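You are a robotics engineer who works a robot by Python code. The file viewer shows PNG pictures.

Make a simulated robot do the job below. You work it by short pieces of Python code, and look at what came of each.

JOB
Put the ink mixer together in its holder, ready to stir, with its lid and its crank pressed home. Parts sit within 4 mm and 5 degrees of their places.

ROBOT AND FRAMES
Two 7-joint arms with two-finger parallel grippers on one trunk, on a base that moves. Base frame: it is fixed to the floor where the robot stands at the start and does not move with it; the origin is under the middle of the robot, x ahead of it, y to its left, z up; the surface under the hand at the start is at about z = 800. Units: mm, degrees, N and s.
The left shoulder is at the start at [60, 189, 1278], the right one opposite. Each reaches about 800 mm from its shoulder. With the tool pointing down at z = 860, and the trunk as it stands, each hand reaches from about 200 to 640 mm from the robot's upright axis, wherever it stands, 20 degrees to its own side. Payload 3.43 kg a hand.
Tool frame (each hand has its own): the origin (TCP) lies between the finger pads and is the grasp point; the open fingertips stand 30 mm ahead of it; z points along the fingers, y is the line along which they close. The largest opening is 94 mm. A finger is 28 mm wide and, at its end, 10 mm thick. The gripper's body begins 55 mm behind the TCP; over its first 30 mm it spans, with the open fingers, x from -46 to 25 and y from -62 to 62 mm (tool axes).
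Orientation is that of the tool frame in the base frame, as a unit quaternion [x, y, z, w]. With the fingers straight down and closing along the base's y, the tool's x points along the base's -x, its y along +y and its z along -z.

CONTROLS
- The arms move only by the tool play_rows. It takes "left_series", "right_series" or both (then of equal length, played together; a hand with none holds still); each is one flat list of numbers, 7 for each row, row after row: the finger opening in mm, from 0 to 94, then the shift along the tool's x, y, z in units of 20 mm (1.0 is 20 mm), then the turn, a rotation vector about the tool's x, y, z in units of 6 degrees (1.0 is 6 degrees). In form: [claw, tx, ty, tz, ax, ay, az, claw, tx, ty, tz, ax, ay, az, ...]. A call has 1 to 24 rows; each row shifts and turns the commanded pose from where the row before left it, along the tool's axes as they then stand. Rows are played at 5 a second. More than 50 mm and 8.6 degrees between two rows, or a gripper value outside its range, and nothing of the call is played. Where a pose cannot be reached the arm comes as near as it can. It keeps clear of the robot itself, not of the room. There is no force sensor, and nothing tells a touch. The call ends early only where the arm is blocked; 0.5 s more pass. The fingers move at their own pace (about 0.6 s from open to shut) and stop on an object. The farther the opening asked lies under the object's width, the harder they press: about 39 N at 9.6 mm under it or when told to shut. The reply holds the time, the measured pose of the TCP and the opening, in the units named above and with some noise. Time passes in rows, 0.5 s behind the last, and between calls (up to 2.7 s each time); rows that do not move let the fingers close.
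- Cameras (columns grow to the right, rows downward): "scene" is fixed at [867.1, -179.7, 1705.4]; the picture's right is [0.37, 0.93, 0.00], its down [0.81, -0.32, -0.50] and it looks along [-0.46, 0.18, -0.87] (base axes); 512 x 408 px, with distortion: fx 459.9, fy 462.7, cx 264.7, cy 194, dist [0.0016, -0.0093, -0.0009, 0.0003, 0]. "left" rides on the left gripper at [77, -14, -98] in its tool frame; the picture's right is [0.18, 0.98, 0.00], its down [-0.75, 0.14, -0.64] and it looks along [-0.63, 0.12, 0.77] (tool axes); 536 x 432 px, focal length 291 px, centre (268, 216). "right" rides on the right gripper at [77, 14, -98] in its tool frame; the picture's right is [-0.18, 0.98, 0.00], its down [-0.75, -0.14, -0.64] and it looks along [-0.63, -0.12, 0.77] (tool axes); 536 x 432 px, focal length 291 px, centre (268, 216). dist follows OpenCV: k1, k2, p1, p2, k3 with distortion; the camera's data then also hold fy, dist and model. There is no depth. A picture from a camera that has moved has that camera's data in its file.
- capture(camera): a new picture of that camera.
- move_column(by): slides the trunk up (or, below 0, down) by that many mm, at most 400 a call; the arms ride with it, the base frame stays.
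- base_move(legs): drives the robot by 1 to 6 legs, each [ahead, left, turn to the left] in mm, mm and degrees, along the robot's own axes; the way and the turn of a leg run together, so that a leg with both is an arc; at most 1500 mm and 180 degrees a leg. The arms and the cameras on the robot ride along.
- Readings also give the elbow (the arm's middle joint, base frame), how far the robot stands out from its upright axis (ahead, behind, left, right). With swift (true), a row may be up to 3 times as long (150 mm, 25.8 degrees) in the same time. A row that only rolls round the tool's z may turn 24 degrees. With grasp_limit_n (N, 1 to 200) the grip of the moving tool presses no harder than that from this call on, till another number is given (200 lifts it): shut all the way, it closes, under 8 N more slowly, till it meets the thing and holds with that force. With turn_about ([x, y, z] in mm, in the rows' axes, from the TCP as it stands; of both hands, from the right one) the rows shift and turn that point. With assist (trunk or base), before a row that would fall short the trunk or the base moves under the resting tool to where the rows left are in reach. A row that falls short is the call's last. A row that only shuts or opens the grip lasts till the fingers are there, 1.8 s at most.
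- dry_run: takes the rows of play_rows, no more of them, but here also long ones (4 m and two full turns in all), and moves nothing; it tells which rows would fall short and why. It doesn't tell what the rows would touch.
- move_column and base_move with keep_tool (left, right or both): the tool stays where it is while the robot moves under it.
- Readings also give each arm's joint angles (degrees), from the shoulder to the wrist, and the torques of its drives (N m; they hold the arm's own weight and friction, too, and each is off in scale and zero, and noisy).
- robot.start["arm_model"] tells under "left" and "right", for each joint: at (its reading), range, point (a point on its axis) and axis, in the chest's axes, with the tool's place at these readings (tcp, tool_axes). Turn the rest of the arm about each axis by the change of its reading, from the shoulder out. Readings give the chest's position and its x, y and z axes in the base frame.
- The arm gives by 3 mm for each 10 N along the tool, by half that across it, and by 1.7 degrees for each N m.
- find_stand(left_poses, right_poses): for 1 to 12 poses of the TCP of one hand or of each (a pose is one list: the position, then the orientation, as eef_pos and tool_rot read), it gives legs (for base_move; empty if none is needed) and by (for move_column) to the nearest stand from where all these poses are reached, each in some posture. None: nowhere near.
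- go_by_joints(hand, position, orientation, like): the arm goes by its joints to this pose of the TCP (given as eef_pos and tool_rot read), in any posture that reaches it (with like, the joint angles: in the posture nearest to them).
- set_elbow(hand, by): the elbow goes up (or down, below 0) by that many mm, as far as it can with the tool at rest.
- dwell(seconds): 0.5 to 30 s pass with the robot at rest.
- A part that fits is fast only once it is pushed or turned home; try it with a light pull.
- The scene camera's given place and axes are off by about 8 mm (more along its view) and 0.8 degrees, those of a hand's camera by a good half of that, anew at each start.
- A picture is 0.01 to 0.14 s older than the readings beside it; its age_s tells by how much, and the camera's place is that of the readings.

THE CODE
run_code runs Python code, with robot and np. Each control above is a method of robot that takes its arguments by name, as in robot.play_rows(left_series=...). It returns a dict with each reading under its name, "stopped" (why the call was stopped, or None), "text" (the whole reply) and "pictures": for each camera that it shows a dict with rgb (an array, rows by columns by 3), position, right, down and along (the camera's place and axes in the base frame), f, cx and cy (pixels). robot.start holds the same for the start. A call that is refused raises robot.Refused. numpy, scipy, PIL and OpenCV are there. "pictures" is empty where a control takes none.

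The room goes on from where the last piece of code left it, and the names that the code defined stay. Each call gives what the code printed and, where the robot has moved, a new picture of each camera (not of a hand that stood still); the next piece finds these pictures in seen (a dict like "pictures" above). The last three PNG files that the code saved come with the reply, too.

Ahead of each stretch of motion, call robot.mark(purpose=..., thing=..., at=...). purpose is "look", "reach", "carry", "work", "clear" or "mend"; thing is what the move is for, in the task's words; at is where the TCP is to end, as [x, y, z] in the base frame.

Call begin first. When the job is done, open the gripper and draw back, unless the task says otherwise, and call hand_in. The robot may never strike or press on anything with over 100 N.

Request:
begin()

```text
The code runs in /workdir/runs/start0.
time: 0.0
left_eef_pos: [443.3, 199.2, 1098.5]
left_tool_rot: [0.0, 1.0, 0.001, -0.001]
left_gripper_width: 94.2
left_joint angles: [1.4, 25.0, 19.8, 101.6, 0.0, 33.6, -1.4]
left_joint torques: [0.6, -11.4, -9.16, -3.87, -0.03, -0.06, -0.01]
left_elbow: [260.4, 195.5, 1510.8]
right_eef_pos: [335.9, -99.1, 1152.9]
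right_tool_rot: [0.0, 1.0, 0.0, -0.001]
right_gripper_width: 94.2
right_joint angles: [-17.9, 6.9, 16.2, 124.4, 0.0, 32.5, 17.9]
right_joint torques: [-0.27, -7.81, -6.43, -3.6, 0.01, 0.02, -0.01]
right_elbow: [166.9, -155.9, 1565.4]
trunk travel left (down, up): [-850.0, 140.0]
robot x, y, heading: [0.6, 0.5, -0.0]
stands out: [490.0, 230.0, 261.0, 271.0]
chest position: [1.4, 0.3, 1279.4]
chest axes: [[1.0, 0.0, -0.0014], [0.0, 1.0, -0.0003], [0.0014, 0.0003, 1.0]]
at 0 s; pictures: scene, right, left
```

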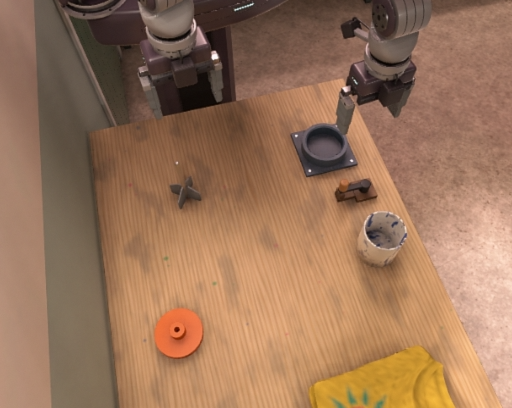

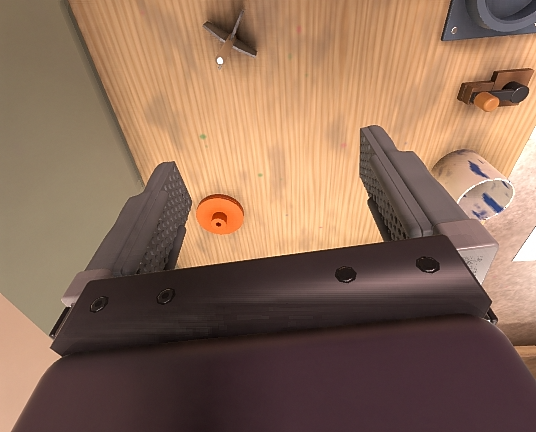

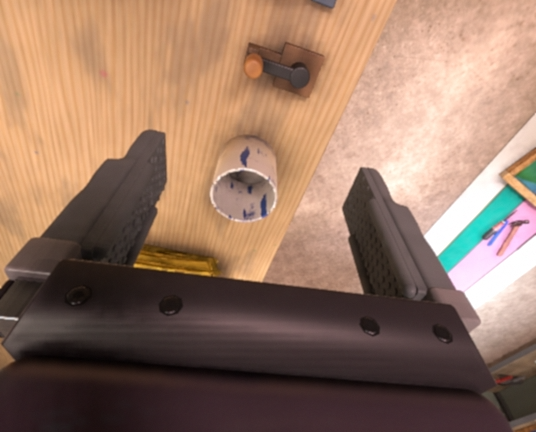

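```python
from PIL import Image
import cv2, json
S=robot.start
print(S.keys())
for k,p in S['pictures'].items():
    print(k,{a:(np.round(b,4).tolist() if not isinstance(b,str) else b) for a,b in p.items() if a!='rgb'})
print(S['arm_model'])
def crop(p,box,s,name):
    im=Image.fromarray(np.asarray(p['rgb']).astype(np.uint8)).crop(box)
    im=im.resize((int(im.width*s),int(im.height*s)),Image.BICUBIC); im.save(name)
P0=S['pictures']
crop(P0['scene'],(280,110,420,280),7,'a.png')
crop(P0['scene'],(130,140,250,370),5,'b.png')
crop(P0['left'],(190,20,340,230),5,'c.png')
```

```text
dict_keys(['stopped', 'text', 'time', 'left_eef_pos', 'left_tool_rot', 'left_gripper_width', 'left_joint angles', 'left_joint torques', 'left_elbow', 'right_eef_pos', 'right_tool_rot', 'right_gripper_width', 'right_joint angles', 'right_joint torques', 'right_elbow', 'trunk travel left (down, up)', 'robot x, y, heading', 'stands out', 'chest position', 'chest axes', 'pictures', 'arm_model'])
scene {'position': [867.1, -179.7, 1705.4], 'right': [0.3719, 0.9283, 0.0], 'down': [0.8058, -0.3229, -0.4965], 'along': [-0.4608, 0.1847, -0.8681], 'f': 459.9, 'cx': 264.7, 'cy': 194.0, 'fy': 462.7, 'dist': [0.0016, -0.0093, -0.0009, 0.0003, 0.0], 'model': 'radial', 'age_s': 0.098}
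right {'position': [260.6, -85.9, 1251.5], 'right': [0.185, 0.9827, -0.0003], 'down': [0.7531, -0.1416, 0.6426], 'along': [0.6314, -0.1191, -0.7662], 'f': 291.1, 'cx': 268.0, 'cy': 216.0, 'age_s': 0.117}
left {'position': [368.6, 183.9, 1195.0], 'right': [-0.185, 0.9827, -0.0002], 'down': [0.754, 0.1421, 0.6414], 'along': [0.6303, 0.1185, -0.7673], 'f': 291.1, 'cx': 268.0, 'cy': 216.0, 'age_s': 0.106}
{'left': {'at': [1.4, 24.98, 19.77, 101.62, 0.0, 33.62, -1.4], 'range': [[-129.0, 129.0], [-18.0, 155.0], [-26.0, 95.0], [2.0, 147.0], [-164.0, 164.0], [-115.0, 55.0], [-172.0, 172.0]], 'point': [[58.4, 188.5, -99.5], [58.2, 188.5, 0.5], [125.0, 190.1, 144.5], [261.3, 193.4, 233.1], [338.1, 195.3, 180.3], [440.2, 197.9, 27.3], [440.3, 197.9, -42.7]], 'axis': [[-0.0014, -0.0003, 1.0], [-0.0245, 0.9997, 0.0002], [-0.0245, 0.9997, 0.0002], [-0.0245, 0.9997, 0.0002], [-0.5549, -0.0138, 0.8318], [-0.0245, 0.9997, 0.0003], [-0.0017, -0.0003, 1.0]], 'slides': [False, False, False, False, False, False, False], 'tcp': [440.5, 197.9, -177.7], 'tool_axes': [[-1.0, 0.0, -0.0017], [0.0, 1.0, 0.0003], [0.0017, 0.0003, -1.0]]}, 'right': {'at': [-17.9, 6.89, 16.19, 124.41, -0.01, 32.49, 17.91], 'range': [[-129.0, 129.0], [-18.0, 155.0], [-26.0, 95.0], [2.0, 147.0], [-164.0, 164.0], [-115.0, 55.0], [-172.0, 172.0]], 'point': [[58.4, -189.1, -99.6], [58.2, -189.2, 0.4], [76.1, -183.3, 158.1], [165.5, -154.4, 290.7], [237.7, -131.1, 236.4], [332.0, -100.7, 81.5], [332.1, -100.7, 11.5]], 'axis': [[0.0014, 0.0003, -1.0], [-0.3074, 0.9516, -0.0002], [-0.3074, 0.9516, -0.0002], [-0.3074, 0.9516, -0.0002], [0.5126, 0.1654, -0.8425], [-0.3076, 0.9515, -0.0003], [0.0017, 0.0003, -1.0]], 'slides': [False, False, False, False, False, False, False], 'tcp': [332.4, -100.7, -123.5], 'tool_axes': [[-1.0,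 0.0, -0.0017], [0.0, 1.0, 0.0003], [0.0017, 0.0003, -1.0]]}}
at 0 s; pictures: a.png, b.png, c.png
```

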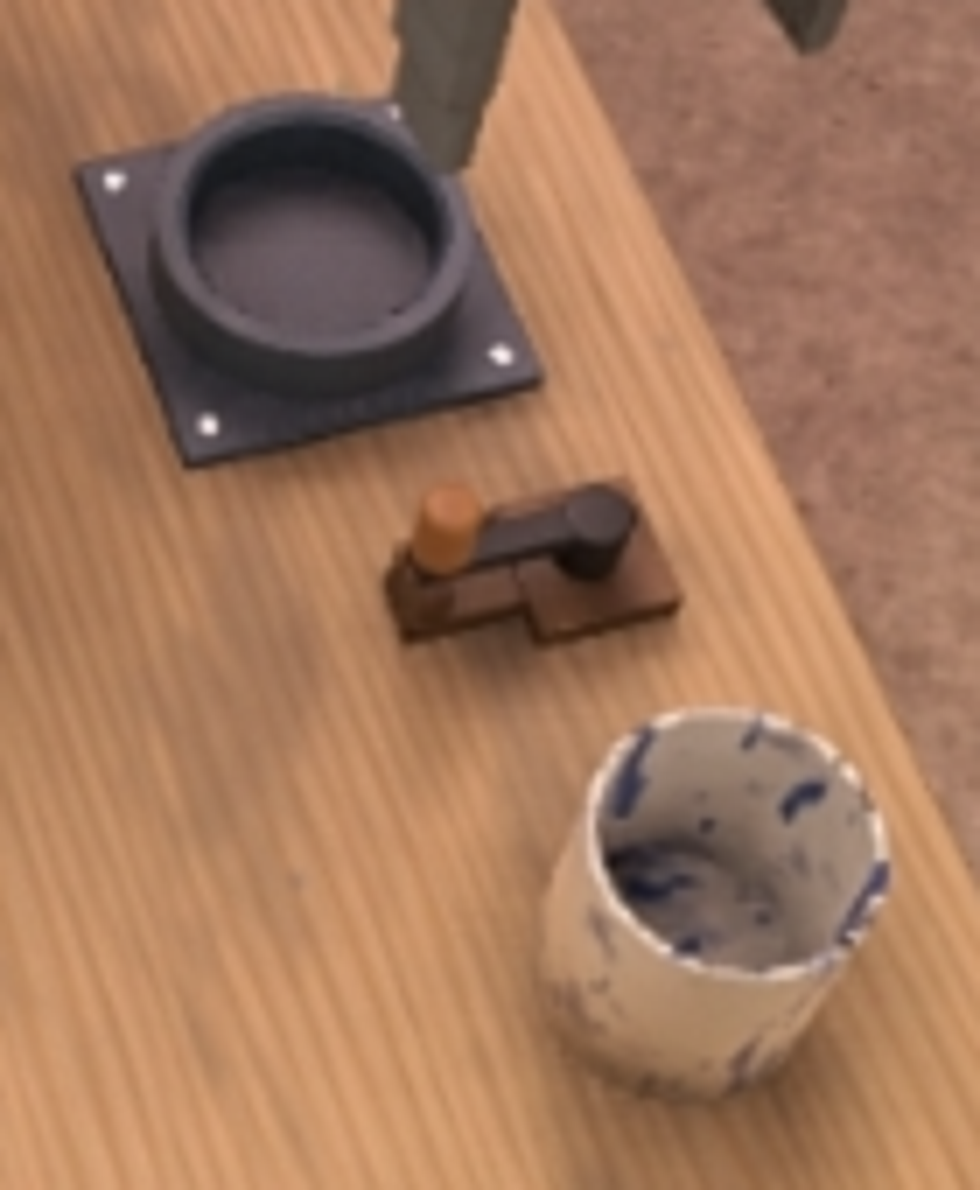

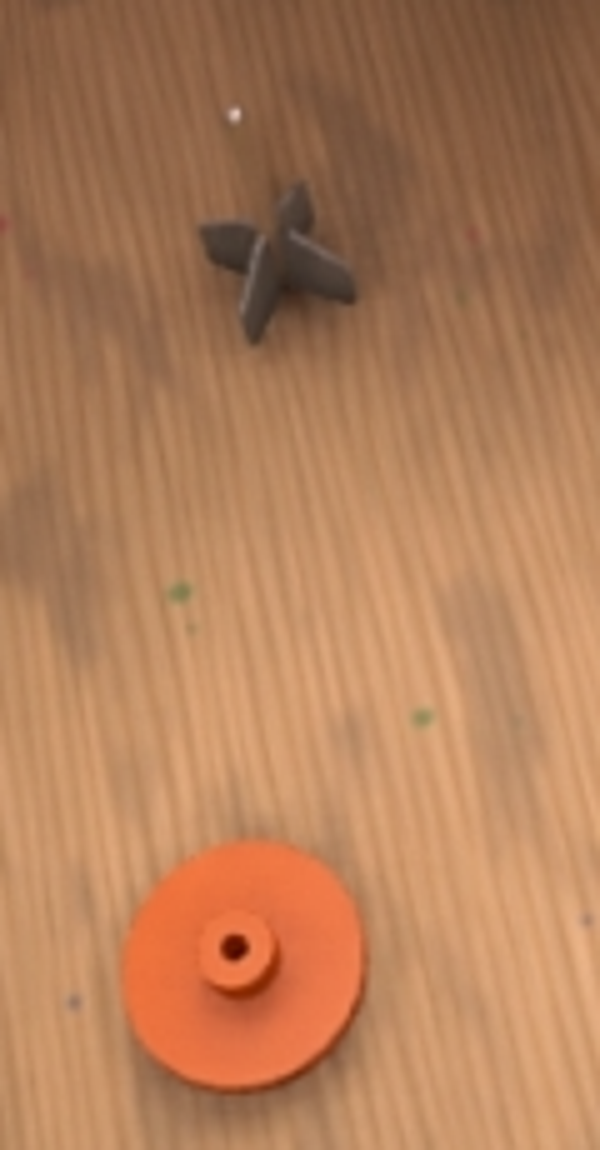

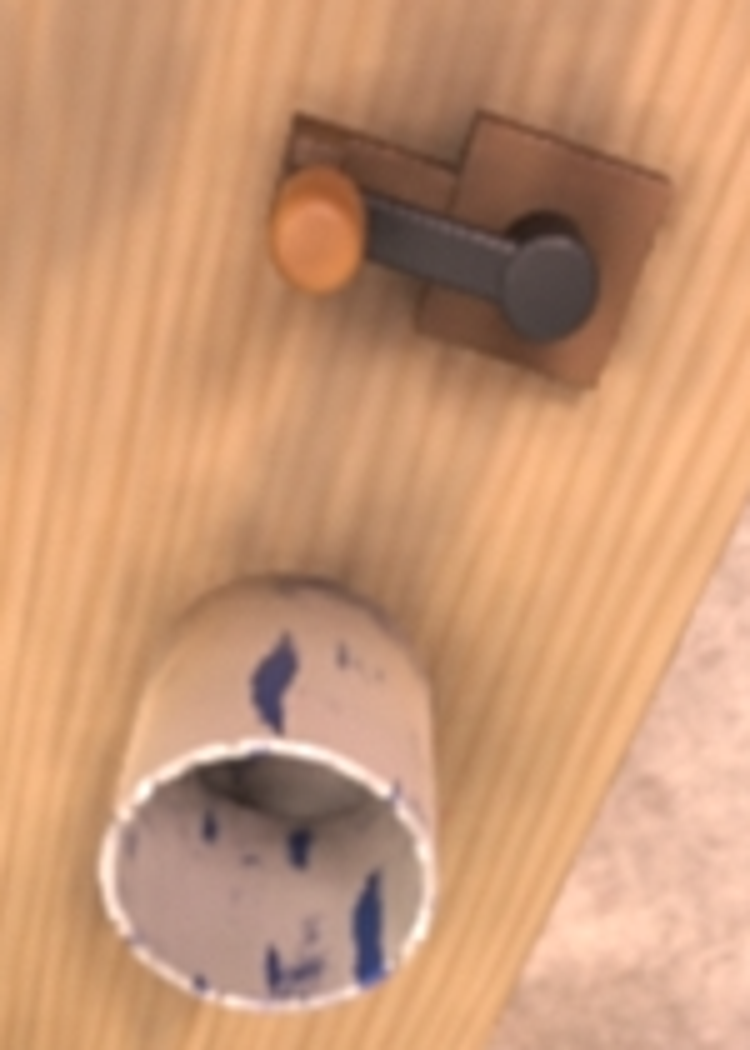

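```python
def cropg(p,box,s,name,step=10):
    from PIL import ImageDraw
    im=Image.fromarray(np.asarray(p['rgb']).astype(np.uint8)).crop(box)
    im=im.resize((int(im.width*s),int(im.height*s)),Image.BICUBIC)
    d=ImageDraw.Draw(im)
    for u in range((box[0]//step+1)*step,box[2],step):
        x=(u-box[0]+0.5)*s; d.line([x,0,x,6],fill=(255,255,0)); d.text((x-8,7),str(u),fill=(255,255,0))
    for v in range((box[1]//step+1)*step,box[3],step):
        y=(v-box[1]+0.5)*s; d.line([0,y,6,y],fill=(255,255,0)); d.text((8,y-5),str(v),fill=(255,255,0))
    im.save(name)
cropg(P0['right'],(180,0,280,90),10,'a.png')
cropg(P0['right'],(420,0,536,240),5,'b.png')
cropg(P0['right'],(180,180,260,250),12,'c.png')
```

```text
at 0 s; pictures: a.png, b.png, c.png
```

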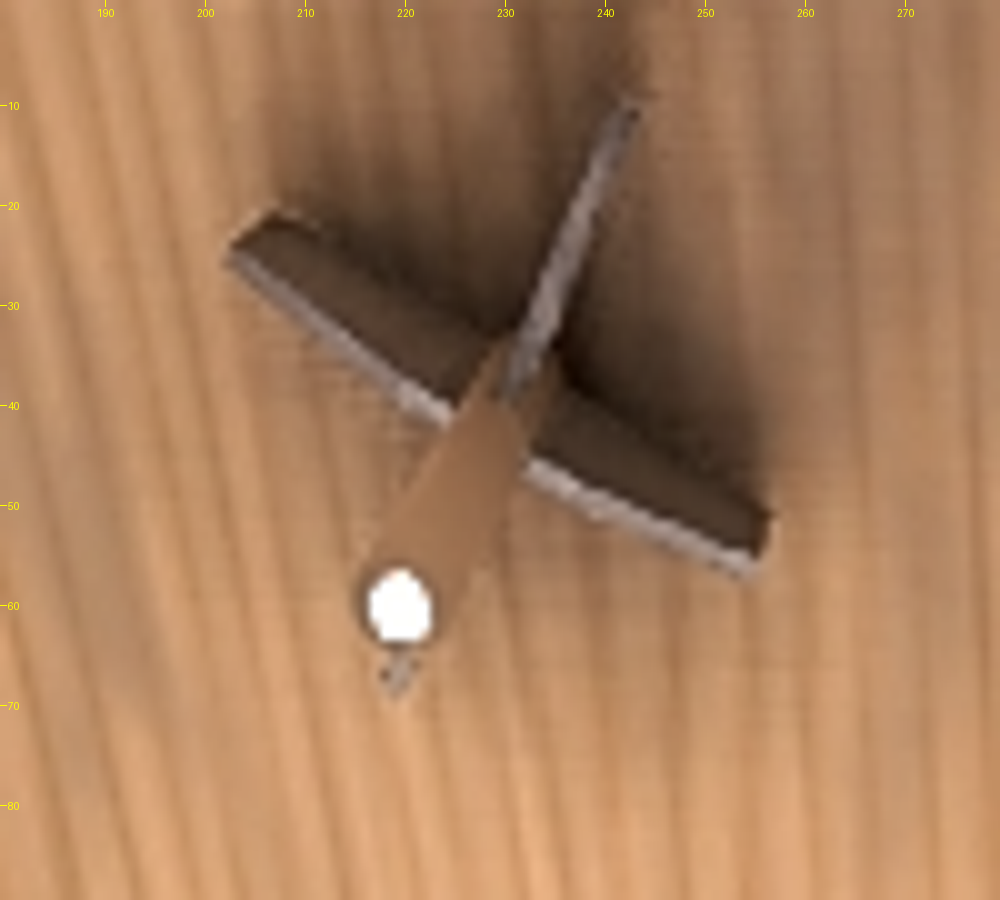

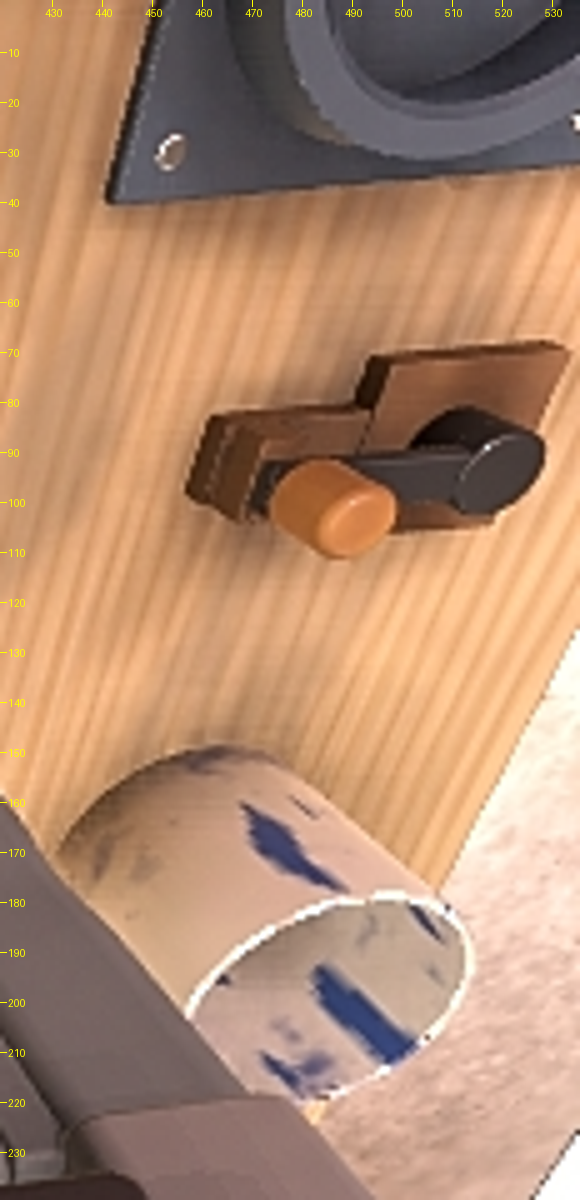

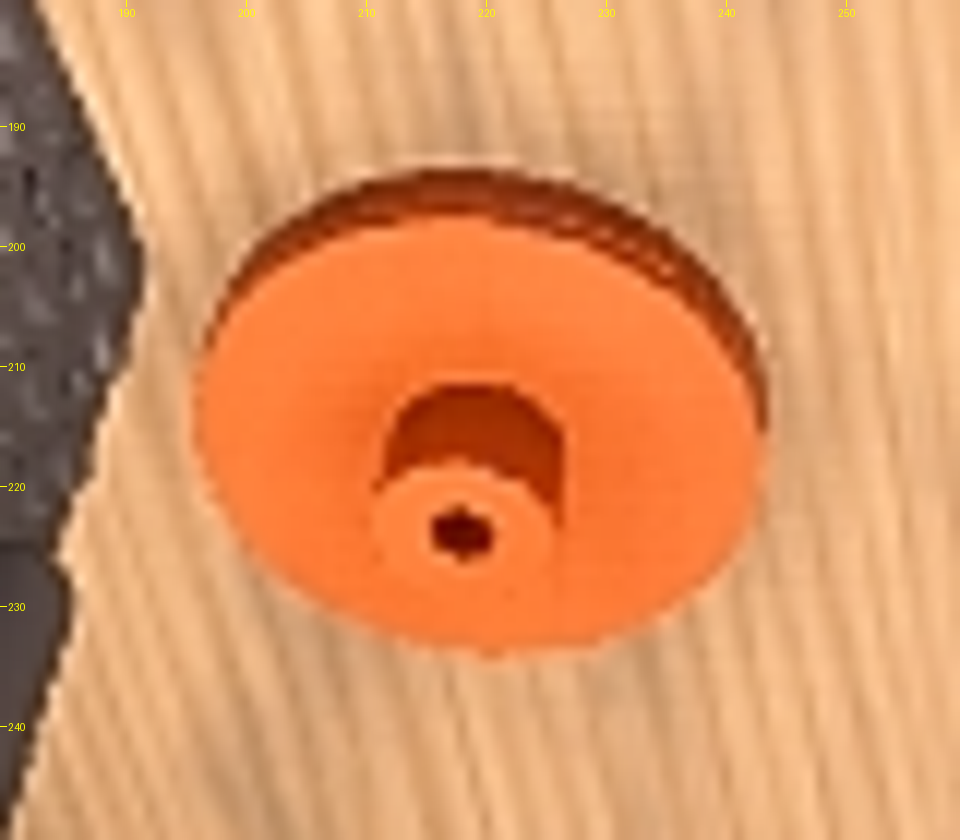

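```python
from scipy.spatial.transform import Rotation as R
from scipy.optimize import least_squares
def ray(p,u,v):
    fx=p['f']; fy=p.get('fy',fx)
    x=(u-p['cx'])/fx; y=(v-p['cy'])/fy
    if 'dist' in p:
        K=np.array([[fx,0,p['cx']],[0,fy,p['cy']],[0,0,1.]])
        x,y=cv2.undistortPoints(np.array([[[u,v]]],float),K,np.array(p['dist'],float))[0,0]
    d=np.array(p['right'])*x+np.array(p['down'])*y+np.array(p['along'])
    return np.array(p['position'],float),d/np.linalg.norm(d)
def onz(p,u,v,z):
    o,d=ray(p,u,v); return o+d*(z-o[2])/d[2]
def proj(p,X):
    X=np.atleast_2d(X)-np.array(p['position'])
    c=np.stack([X@np.array(p['right']),X@np.array(p['down']),X@np.array(p['along'])],1)
    x=c[:,0]/c[:,2]; y=c[:,1]/c[:,2]
    if 'dist' in p:
        k1,k2,p1,p2,k3=p['dist']; r2=x*x+y*y; g=1+k1*r2+k2*r2*r2+k3*r2**3
        x,y=x*g+2*p1*x*y+p2*(r2+2*x*x), y*g+p1*(r2+2*y*y)+2*p2*x*y
    return np.stack([p['cx']+p['f']*x,p['cy']+p.get('fy',p['f'])*y],1)
def tri(obs):
    A=np.zeros((3,3));b=np.zeros(3)
    for p,u,v in obs:
        o,d=ray(p,u,v); M=np.eye(3)-np.outer(d,d); A+=M; b+=M@o
    X=np.linalg.solve(A,b)
    return X.round(1),[ (proj(p,X)[0]-[u,v]).round(1).tolist() for p,u,v in obs]
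sc,rc,lc=P0['scene'],P0['right'],P0['left']
def A(x,y): return (280+x/7-.5,110+y/7-.5)
def B(x,y): return (130+x/5-.5,140+y/5-.5)
def C(x,y): return (190+x/5-.5,20+y/5-.5)
print('shaft top',tri([(sc,*B(234,115)),(rc,219.4,60.1)]))
print('lid hole',tri([(sc,*B(234,947)),(rc,218,224)]))
print('knob top',tri([(sc,*A(451,510)),(rc,490.5,103),(lc,*C(318,236))]))
print('hub top',tri([(sc,*A(600,514)),(rc,519.5,94),(lc,*C(549,288))]))
print('screw',tri([(sc,*A(208,426)),(rc,453.6,29.7)]))
print('plate corner',tri([(sc,*A(188,464)),(rc,441.5,40)]))
print('cup rim',tri([(sc,*A(738,843)),(rc,485,199),(lc,*C(268,875))]))
print('rest corner',tri([(sc,*A(680,598)),(lc,*C(595,388))]))
for n,uv in dict(s1=A(114,181),s2=A(208,426),s3=A(501,354),s4=A(394,113),ring=A(312,222)).items(): print(n,onz(sc,*uv,806).round(1))
```

```text
shaft top (array([ 318.1, -150.2,  923.8]), [[1.6, -0.0], [-3.2, -0.1]])
lid hole (array([ 610.7, -253.4,  828.7]), [[1.5, -0.1], [-1.4, 0.1]])
knob top (array([448.8, 180.1, 850. ]), [[2.7, -1.5], [-4.0, -0.5], [-2.2, 0.1]])
hub top (array([455.4, 234.7, 824.2]), [[2.8, -1.5], [-3.5, -0.4], [-2.7, -0.4]])
screw (array([363.8, 138.5, 798.9]), [[1.7, -1.4], [-4.4, 1.3]])
plate corner (array([373.8, 126.7, 796.3]), [[1.6, -1.2], [-4.0, 1.0]])
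cup rim (array([592.5, 192. , 883.7]), [[2.8, -2.0], [-4.4, 0.6], [-0.6, -1.2]])
rest corner (array([481.8, 255.6, 794.1]), [[2.4, -0.3], [-3.2, -2.5]])
s1 [266.4 142.4 806. ]
s2 [369.8 130.9 806. ]
s3 [380.5 234.1 806. ]
s4 [276.1 245.5 806. ]
ring [307.7 198.6 806. ]
at 0 s; pictures: none, as the robot has not moved
```

```python
for i in range(5):
    r=robot.capture(camera='left')
    if i==0: print(r['text']); print(r.keys())
    p=r['pictures']['left']
    print(r.get('left_eef_pos'),r.get('left_tool_rot'),p['position'],p['along'],p['right'])
```

```text
taken
dict_keys(['stopped', 'text', 'taken', 'pictures'])
None None [ 368.6  183.9 1195. ] [ 0.6303  0.1185 -0.7673] [-1.850e-01  9.827e-01 -2.000e-04]
None None [ 368.6  183.9 1195. ] [ 0.6303  0.1185 -0.7673] [-1.850e-01  9.827e-01 -2.000e-04]
None None [ 368.6  183.9 1195. ] [ 0.6303  0.1185 -0.7673] [-1.850e-01  9.827e-01 -2.000e-04]
None None [ 368.6  183.9 1195. ] [ 0.6303  0.1185 -0.7673] [-1.850e-01  9.827e-01 -2.000e-04]
None None [ 368.6  183.9 1195. ] [ 0.6303  0.1185 -0.7673] [-1.850e-01  9.827e-01 -2.000e-04]
at 0 s; pictures: none, as the robot has not moved
```

```python
def cap(cam,n=6):
    ps=[robot.capture(camera=cam)['pictures'][cam] for _ in range(n)]
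    p=dict(ps[-1]); p['rgb']=np.mean([np.asarray(q['rgb'],float) for q in ps],0); p['cam']=cam
    return p
sc0,rc0,lc0=cap('scene',10),cap('right'),cap('left')
cropg(sc0,(280,110,420,280),7,'a.png')
cropg(lc0,(120,0,400,260),4,'b.png')
cropg(sc0,(60,0,430,260),3,'c.png',20)
```

```text
at 0 s; pictures: a.png, b.png, c.png
```

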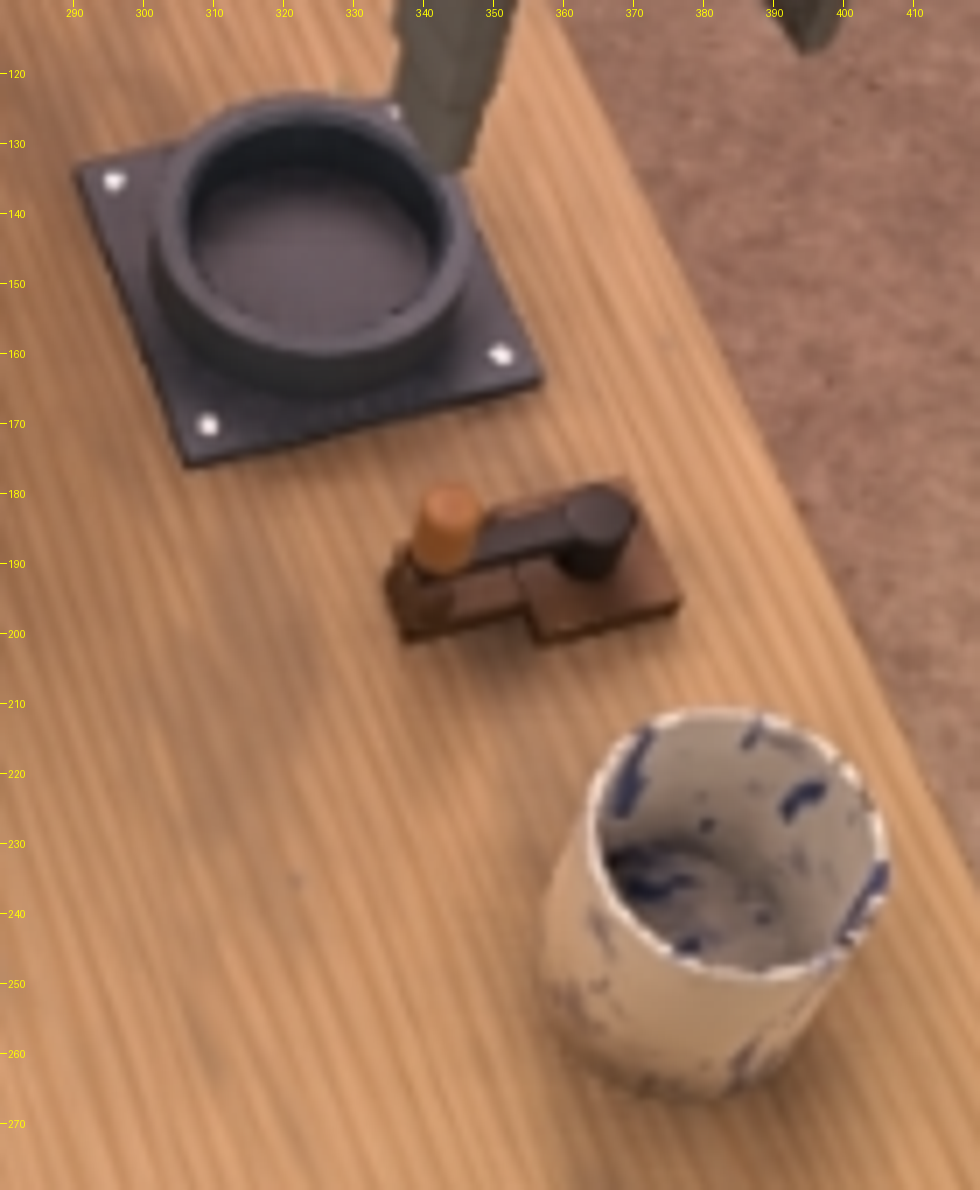

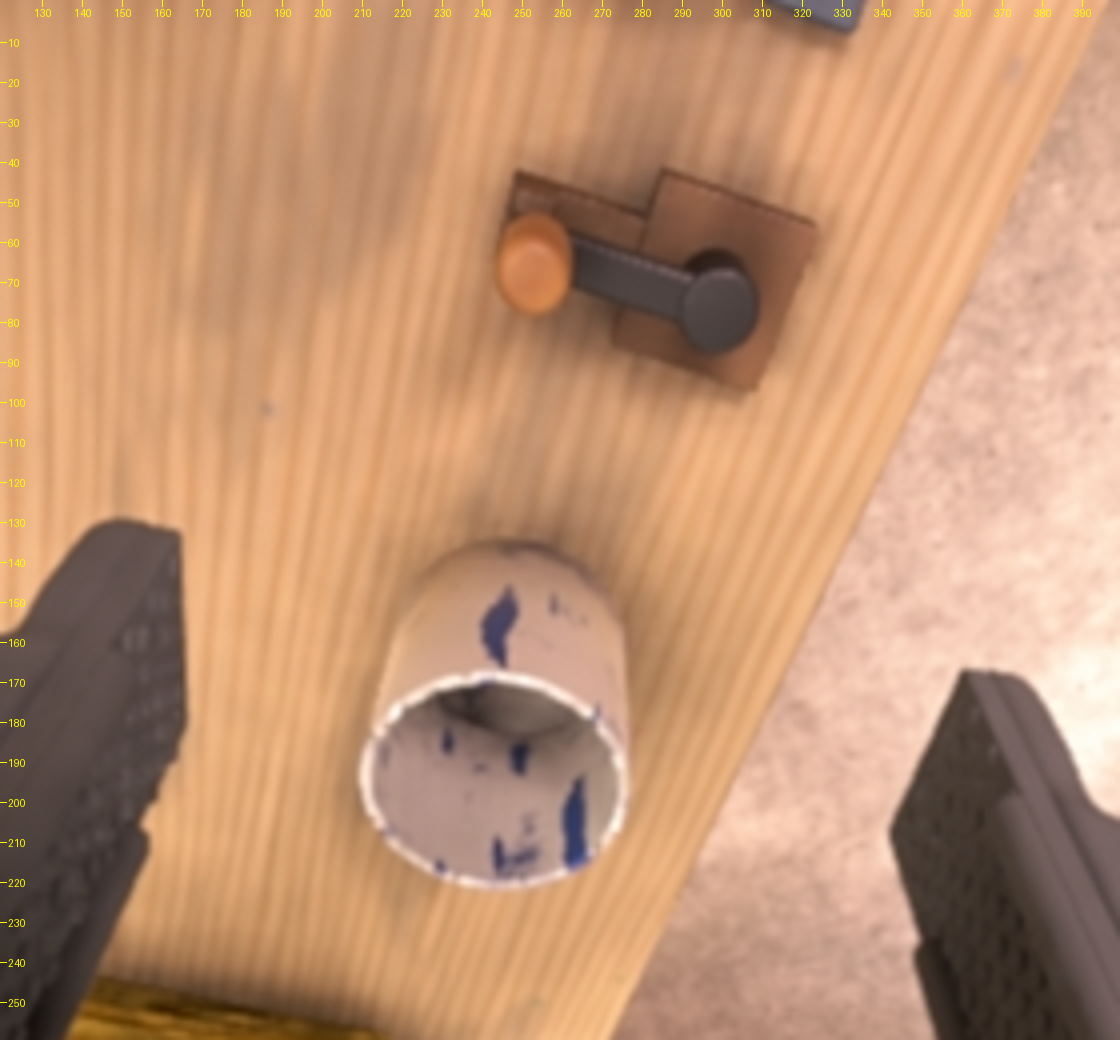

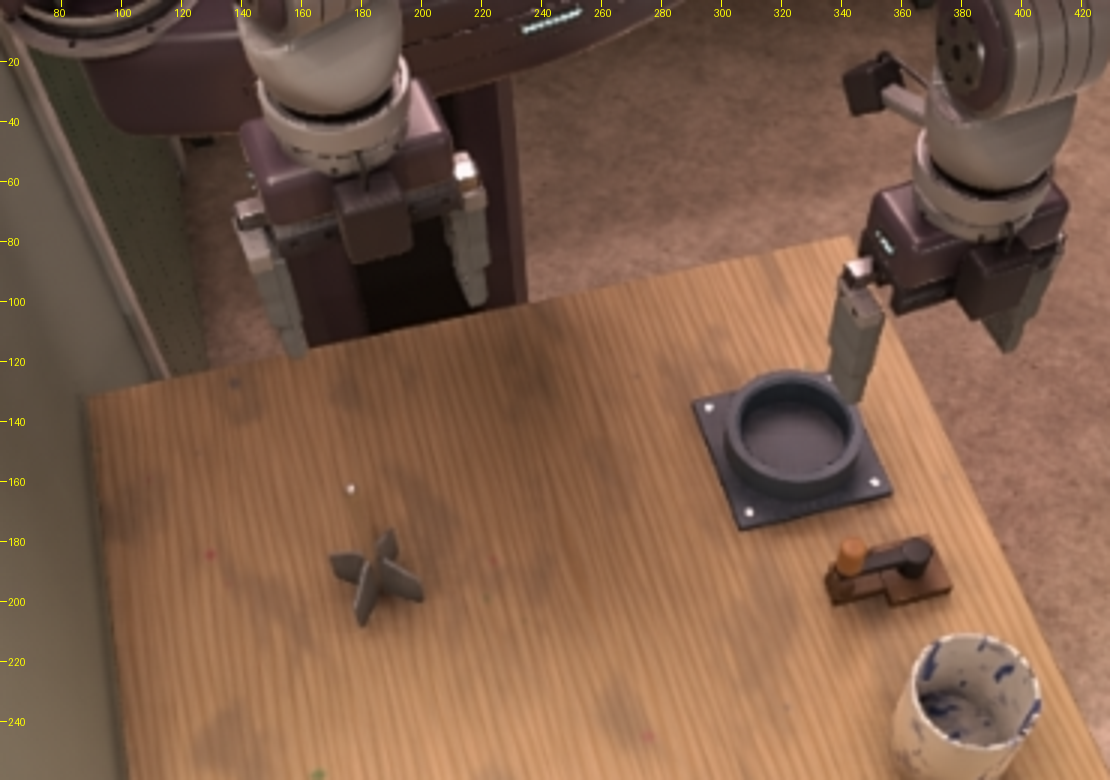

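```python
from scipy import ndimage as ndi
def chroma(p):
    im=np.asarray(p['rgb'],float)+3
    L=np.log(im); a=L[...,0]-L[...,1]; b=L[...,2]-L[...,1]
    return a,b
def spots(p,name,s=2):
    a,b=chroma(p)
    da=ndi.gaussian_filter(a,0.8)-ndi.median_filter(a,15); db=ndi.gaussian_filter(b,0.8)-ndi.median_filter(b,15)
    out=np.stack([128+da*900,128-da*450-db*450,128+db*900],-1).clip(0,255)
    q=dict(p); q['rgb']=out
    cropg(q,(0,0,out.shape[1],out.shape[0]),s,name,20)
spots(sc0,'a.png');spots(rc0,'b.png');spots(lc0,'c.png')
```

```text
at 0 s; pictures: a.png, b.png, c.png
```

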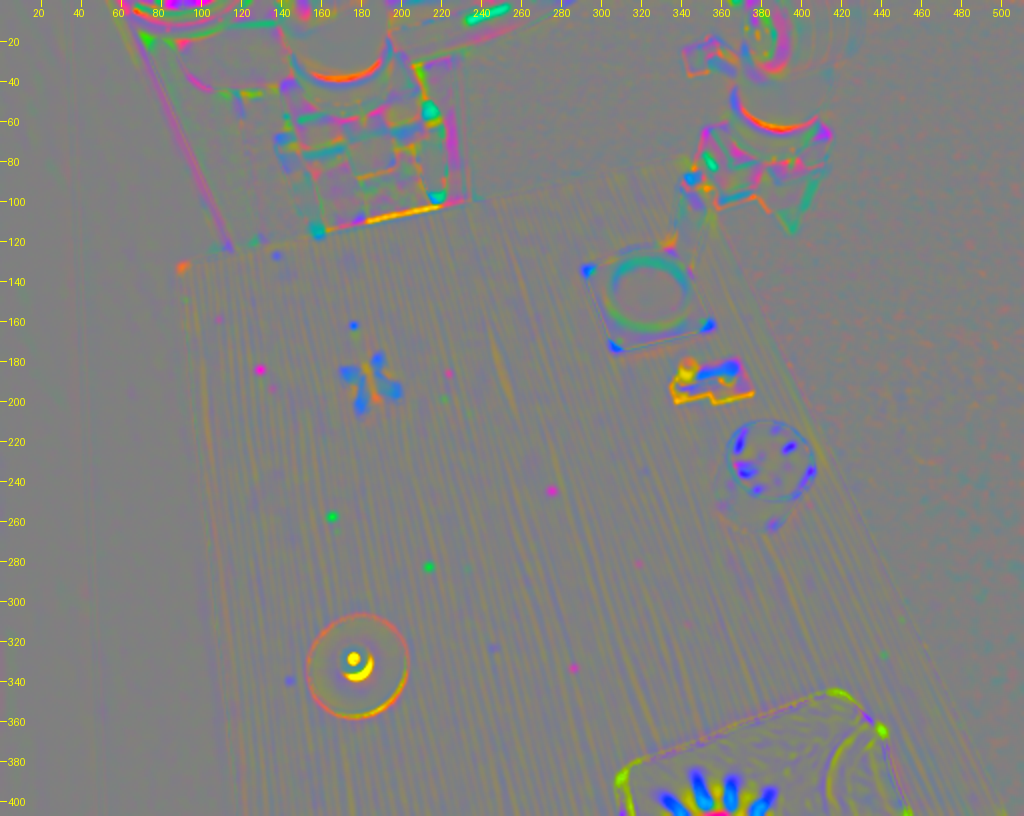

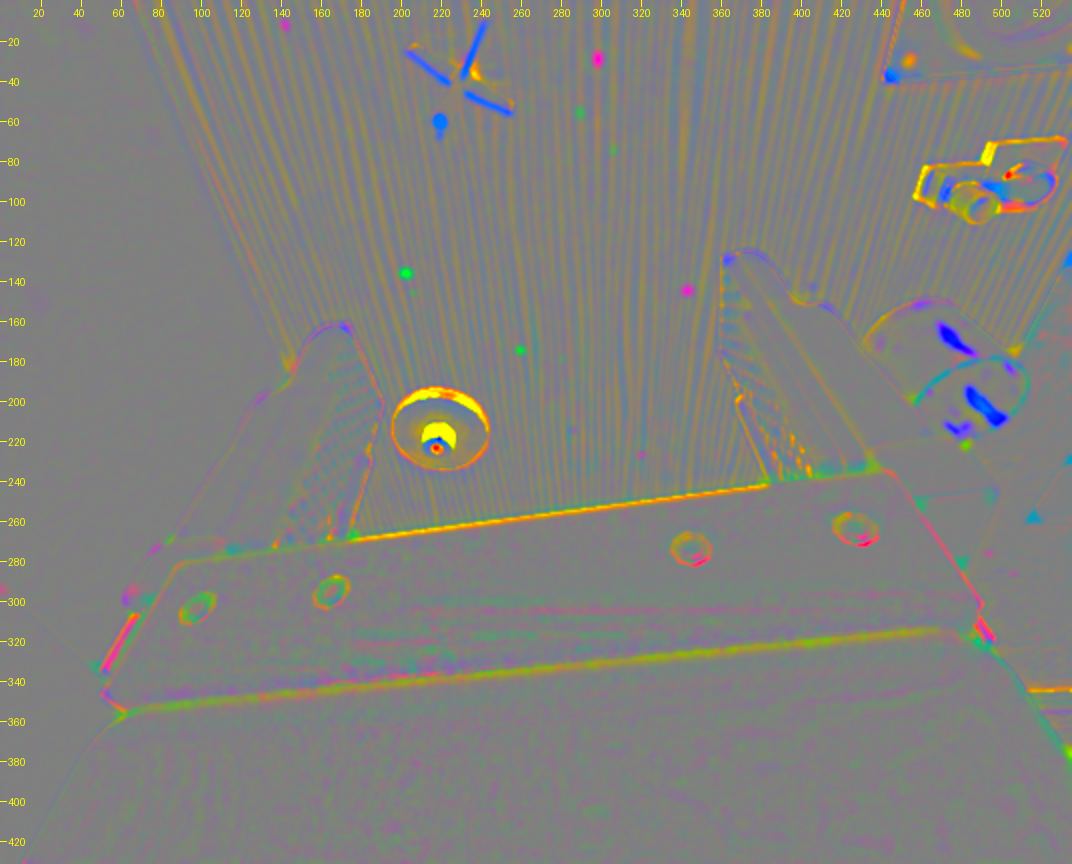

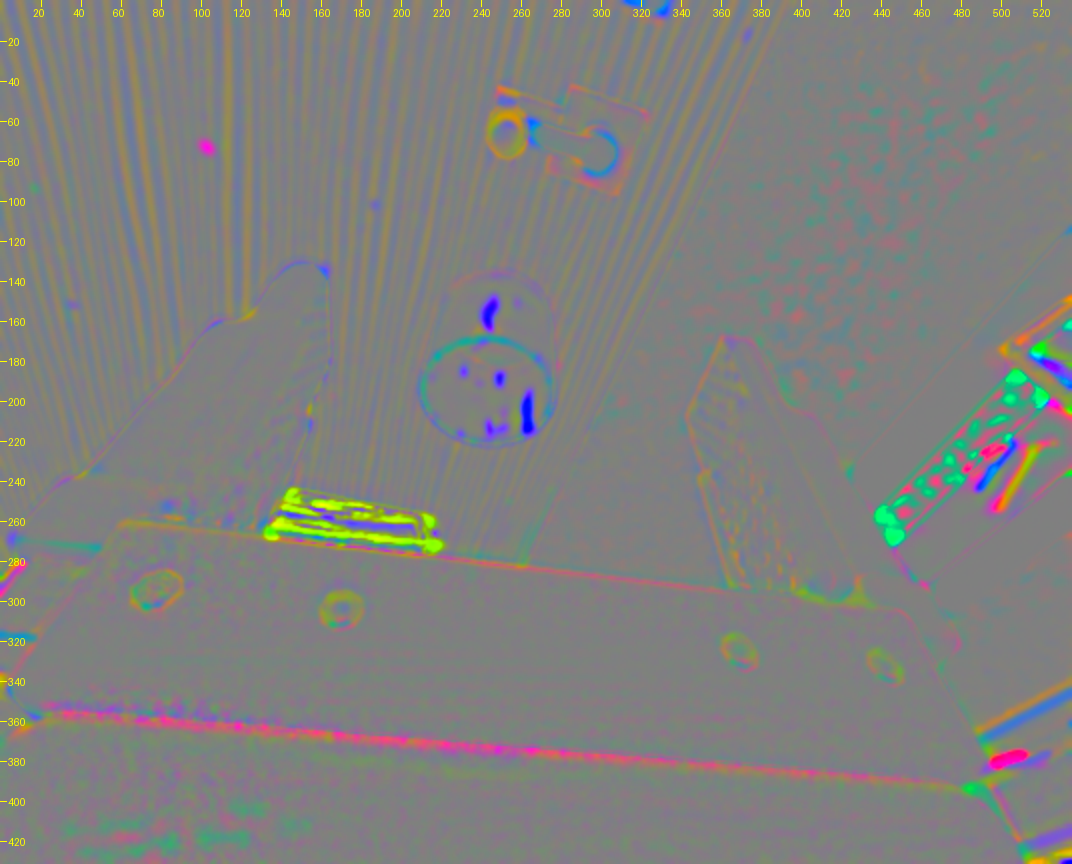

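```python
def tile(items,name,s=10,half=20,gain=1.0):
    from PIL import ImageDraw
    W=2*half*s; n=len(items); cols=min(n,4); rows=(n+cols-1)//cols
    T=Image.new('RGB',(W*cols,W*rows))
    for i,(p,u,v) in enumerate(items):
        q=dict(p); q['rgb']=(np.asarray(p['rgb'],float)*gain).clip(0,255)
        u,v=int(u),int(v); cropg(q,(u-half,v-half,u+half,v+half),s,'/tmp/t.png',5)
        T.paste(Image.open('/tmp/t.png'),((i%cols)*W,(i//cols)*W))
    T.save(name)
tile([(rc0,98,303),(rc0,165,295),(rc0,345,274),(rc0,427,264),(lc0,77,295),(lc0,170,304),(lc0,369,325),(lc0,442,333)],'a.png',9,18,2.5)
tile([(rc0,175,175),(rc0,365,140),(lc0,160,145),(lc0,360,180)],'b.png',7,28,1.3)
```

```text
at 0 s; pictures: a.png, t.png, b.png
```

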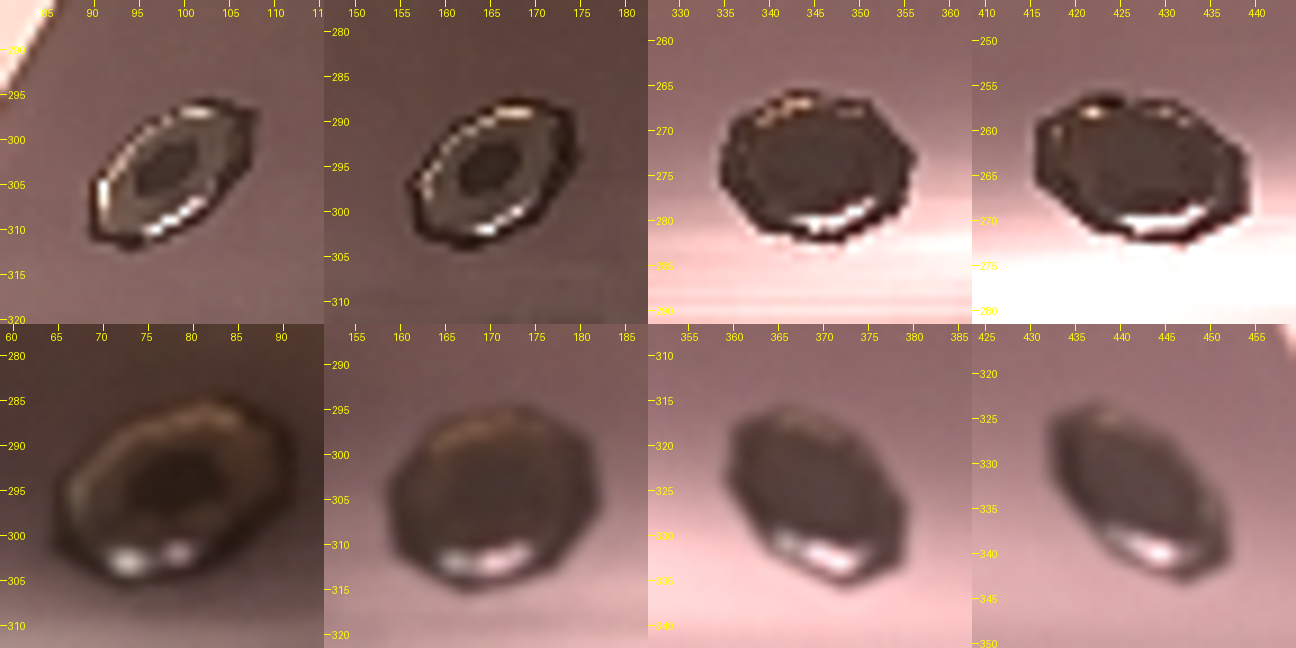

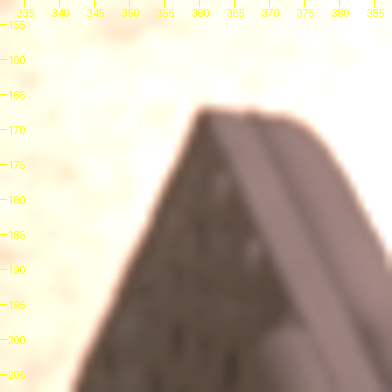

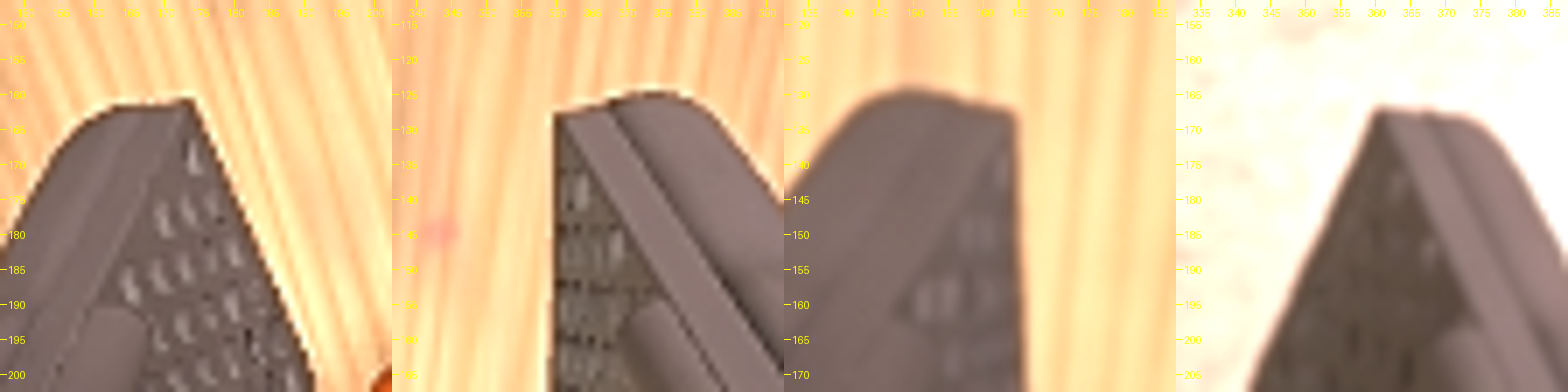

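```python
def spot(p,u,v,kind,rad=4):
    a,b=chroma(p)
    da=a-ndi.median_filter(a,17); db=b-ndi.median_filter(b,17)
    m={'r':da+0.6*db,'g':-da-0.3*db,'b':db-0.5*da}[kind]
    m=ndi.gaussian_filter(m,0.8)
    u0,v0=int(round(u)),int(round(v))
    sub=m[max(v0-rad,0):v0+rad+1,max(u0-rad,0):u0+rad+1]; j,i=np.unravel_index(sub.argmax(),sub.shape); u0,v0=max(u0-rad,0)+i,max(v0-rad,0)+j
    r=rad+2
    ys,xs=np.mgrid[max(v0-r,0):min(v0+r+1,m.shape[0]),max(u0-r,0):min(u0+r+1,m.shape[1])]; w=(m[ys,xs]-0.45*m[v0,u0]).clip(0)
    lab,_=ndi.label(w>0); w=w*(lab==lab[v0-ys[0,0],u0-xs[0,0]])
    return (xs*w).sum()/w.sum(),(ys*w).sum()/w.sum()
OBS=[] # name, pic, u, v, sigma
def addspot(n,p,u,v,k,s=0.3,rad=3):
    uv=spot(p,u,v,k,rad); OBS.append((n,p,*uv,s)); return np.round(uv,1)
for n,k,s_,r_,l_ in [('g1','g',(165.5,258),(202.5,136),None),('g2','g',(214,283),(259.5,174.5),None),('r1','r',(129.5,184),(142,12),None),('r2','r',(224,186),(298.5,29),None),('r3','r',(275,245),(343,145),(103,73)),('g3','g',(222,199),(289.5,55.5),None),('r4','r',(286.5,334),(320,227),None),('b1','b',(322,235),None,(187,102)),('b2','b',(246,323.5),(285,214),(36,152))]:
    print(n,[addspot(n,p,*uv,k,0.3 if n[0]!='b' and n!='r4' else 0.6) for p,uv in ((sc0,s_),(rc0,r_),(lc0,l_)) if uv])
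TABLE={'g1','g2','r1','r2','r3','g3','r4','b1','b2'}
OBS+= [('shaft',sc0,*B(234,115),0.3),('shaft',rc0,219.4,60.1,0.3),('lidh',sc0,*B(234,947),0.4),('lidh',rc0,218,224,0.4),
 ('knob',sc0,*A(451,510),0.6),('knob',rc0,490.5,103,0.6),('knob',lc0,*C(318,236),0.6),
 ('hub',sc0,*A(600,514),0.5),('hub',rc0,519.5,94,0.5),('hub',lc0,*C(549,288),0.5),
 ('s2',sc0,*A(208,426),0.3),('s2',rc0,453.6,29.7,0.5)]
MOUNT={}
for h,p in (('left',lc0),('right',rc0)):
    y=-14 if h=='left' else 14
    pos=np.array([77.,y,-98]); al=-pos/np.linalg.norm(pos)
    Rt=R.from_quat(S[h+'_tool_rot']).as_matrix()
    print(h,np.round(Rt.T@np.array([p['right'],p['down'],p['along']]).T,4).T, Rt.T@(np.array(p['position'])-S[h+'_eef_pos']),al)
```

```text
g1 [array([165.6, 258. ]), array([202.6, 136.3])]
g2 [array([214.2, 283.1]), array([259.9, 174.6])]
r1 [array([129.7, 184.5]), array([142.2,  12.2])]
r2 [array([224. , 186.4]), array([298.5,  29. ])]
r3 [array([275.6, 245. ]), array([343.4, 144.8]), array([103. ,  73.1])]
g3 [array([221.7, 199.1]), array([289.5,  55.9])]
r4 [array([286.5, 333.7]), array([320.1, 227. ])]
b1 [array([322.6, 235.1]), array([187.5, 102.1])]
b2 [array([245.9, 323.8]), array([284.1, 215.6]), array([ 34.9, 152.2])]
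left [[ 0.185   0.9827  0.0025]
 [-0.7527  0.1434 -0.6426]
 [-0.6318  0.117   0.7663]] [ 74.89288081 -15.10711919 -96.38081424] [-0.61396013  0.11162911  0.7814038 ]
right [[-1.850e-01  9.827e-01 -1.000e-04]
 [-7.518e-01 -1.416e-01 -6.441e-01]
 [-6.329e-01 -1.191e-01  7.649e-01]] [ 75.4970492   13.2        -98.44920295] [-0.61396013 -0.11162911  0.7814038 ]
at 0 s; pictures: none, as the robot has not moved
```

```python
def nominal(h):
    s=-1 if h=='left' else 1; a=np.arcsin(0.185); t=np.radians(40)
    rad=np.array([np.cos(a),s*np.sin(a),0]); right=np.array([-s*np.sin(a),np.cos(a),0])
    along=-rad*np.sin(t)+np.array([0,0,np.cos(t)]); down=np.cross(along,right)
    return rad*78+np.array([0,0,-98.]),np.stack([right,down,along],1)
def camR(p):
    M=np.array([p['right'],p['down'],p['along']],float).T
    U,_,Vt=np.linalg.svd(M); return U@Vt
def toolpose(p):
    m,M=nominal(p['cam']); Rt=camR(p)@M.T
    return np.array(p['position'])-Rt@m,Rt
CAL={k:np.zeros(6) for k in ('scene','left','right')}
def corr(p,c=None):
    if c is None: c=CAL[p['cam']]
    Rc=camR(p); q=dict(p); q['position']=np.array(p['position'])+Rc@c[:3]
    Rn=Rc@R.from_rotvec(np.radians(c[3:])).as_matrix()
    q['right'],q['down'],q['along']=Rn.T
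    return q
def toolcam(h):
    m,M=nominal(h); return dict(cam=h,position=m,right=M[:,0],down=M[:,1],along=M[:,2],f=291.1,cx=268.,cy=216.)
GR={'right':dict(s=[(98.6,303.9),(165.3,295.6),(345.2,274),(427.4,264.1)],t=[(173.7,160.3),(359.4,127.8)],u=[(191.5,201),None]),
    'left':dict(s=[(77.8,295.1),(170.3,304.9),(369.2,325.7),(442,333.3)],t=[(164.3,132),(359.8,166.7)],u=[None,(342,207)])}
PT={}
PIXOFF=np.array([-0.5,-0.5])
def solve(verbose=True,fixoff=False):
    names=sorted({o[0] for o in OBS})
    for n in names:
        if n not in PT:
            ob=[(corr(o[1]),o[2],o[3]) for o in OBS if o[0]==n]
            PT[n]=tri(ob)[0] if len(ob)>1 else onz(*ob[0],795)
    x0=np.concatenate([CAL['scene'],CAL['left'],CAL['right'],[795,25,-45,50,25,14,30]]+[PT[n] for n in names])
    pics={id(o[1]):o[1] for o in OBS}
    def res(x,split=False):
        c=dict(scene=x[:6],left=x[6:12],right=x[12:18]); zt,sx,sz,y1,y2,tx,tz=x[18:25]
        P={n:x[25+3*i:28+3*i] for i,n in enumerate(names)}
        cp={k:corr(p,c[p['cam']]) for k,p in pics.items()}
        r1=[(proj(cp[id(p)],P[n])[0]-[u,v])/s for n,p,u,v,s in OBS]
        r2=[]
        for h in ('left','right'):
            q=corr(toolcam(h),c[h]); g=GR[h]
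            r2+=list((proj(q,np.array([[sx,y,sz] for y in (-y1,-y2,y2,y1)]))-g['s'])/0.5)
            r2+=list((proj(q,np.array([[tx,-47.1,tz],[tx,47.1,tz]]))-g['t'])/0.6)
            for sg,uv in zip((-1,1),g['u']):
                if uv: r2.append((proj(q,np.array([-tx,sg*47.1,tz]))[0]-uv)/1.2)
        r3=[c['scene'][:3]/[5,5,8],c['scene'][3:]/0.5,c['left'][:3]/2.8,c['left'][3:]/0.35,c['right'][:3]/2.8,c['right'][3:]/0.35,[(tx-14)/1.5,(tz-30)/1.0],[(P[n][2]-zt)/0.1 for n in names if n in TABLE]]
        if split: return r1,r2,r3
        return np.concatenate(r1+r2+[np.array(a,float) for a in r3])
    s=least_squares(res,x0,loss='soft_l1',f_scale=2.0)
    x=s.x; CAL.update(scene=x[:6],left=x[6:12],right=x[12:18])
    for i,n in enumerate(names): PT[n]=x[25+3*i:28+3*i]
    sd=np.sqrt(np.diag(np.linalg.inv(s.jac.T@s.jac)))
    global ZT; ZT=x[18]
    if verbose:
        np.set_printoptions(precision=2,suppress=True,linewidth=150)
        print('cost',s.cost,len(s.fun)); print(CAL); print('sd',sd[:25]); print('misc',x[18:25])
        r1,r2,r3=res(x,True)
        for i,n in enumerate(names): print(n,PT[n],sd[25+3*i:28+3*i],[(o[1]['cam'][0],np.round(r*o[4],1).tolist()) for o,r in zip(OBS,r1) if o[0]==n])
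        print(np.round(r2,1).tolist())
solve()
```

```text
cost 101.8486182634909 121
{'scene': array([-6.44, -4.13, -8.41,  0.3 ,  0.83, -0.42]), 'left': array([ 2.76, -1.49,  2.22, -0.05,  0.19, -0.16]), 'right': array([-0.92,  4.08, -4.18,  0.54,  0.28,  0.1 ])}
sd [4.39 4.47 3.35 0.25 0.24 0.16 0.36 0.85 0.86 0.23 0.15 0.09 0.39 0.83 0.88 0.2  0.14 0.08 2.42 1.02 1.17 0.67 0.37 0.29 0.95]
misc [795.08  23.08 -62.22  38.57  21.16  13.1   30.47]
b1 [519.8  106.29 795.08] [1.62 0.9  2.42] [('s', [-0.1, 0.1]), ('l', [0.1, -0.0])]
b2 [ 638.85 -119.05  795.08] [2.08 1.38 2.42] [('s', [0.0, 0.4]), ('r', [1.2, -0.7]), ('l', [-0.6, 0.2])]
g1 [ 444.65 -229.92  795.08] [1.38 1.46 2.42] [('s', [-0.6, -0.1]), ('r', [0.4, 0.0])]
g2 [ 535.47 -150.78  795.08] [1.59 1.21 2.42] [('s', [-0.2, 0.0]), ('r', [0.2, 0.0])]
g3 [352.46 -70.61 795.07] [1.16 0.76 2.42] [('s', [-0.2, -0.2]), ('r', [0.1, 0.1])]
hub [452.21 239.93 832.88] [1.29 0.97 2.84] [('s', [-0.0, -0.2]), ('r', [-0.2, 0.2]), ('l', [0.2, -0.1])]
knob [445.81 185.82 858.17] [1.19 0.74 2.52] [('s', [0.4, -0.3]), ('r', [-0.2, -0.1]), ('l', [-0.1, 0.0])]
lidh [ 607.33 -247.61  831.49] [1.84 1.61 2.5 ] [('s', [-0.2, 0.0]), ('r', [0.2, -0.0])]
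r1 [ 266.27 -252.76  795.09] [1.34 1.49 2.42] [('s', [4.5, 9.1]), ('r', [-0.3, -0.2])]
r2 [322.63 -54.33 795.07] [1.14 0.7  2.42] [('s', [-0.2, -0.3]), ('r', [0.1, 0.1])]
r3 [503.57   1.1  795.09] [1.44 0.76 2.42] [('s', [0.0, 0.0]), ('r', [-0.2, -0.1]), ('l', [0.1, 0.1])]
r4 [685.55 -51.35 795.08] [2.22 1.38 2.42] [('s', [0.0, -0.0]), ('r', [-0.0, 0.0])]
s2 [359.82 146.79 803.63] [1.24 1.   2.91] [('s', [0.1, -0.1]), ('r', [-0.2, -0.0])]
shaft [ 315.81 -145.26  932.52] [0.81 0.75 2.19] [('s', [0.2, -0.0]), ('r', [-0.1, 0.0])]
[[-0.1, 0.2], [-0.0, -0.1], [-0.1, -0.0], [-0.2, -0.0], [0.6, 0.2], [0.7, -0.6], [-0.3, 0.2], [-0.5, -0.3], [0.2, 0.2], [0.2, 0.0], [-0.2, 0.1], [0.1, 0.4], [0.8, 0.1], [-0.0, -0.2]]
at 0 s; pictures: none, as the robot has not moved
```

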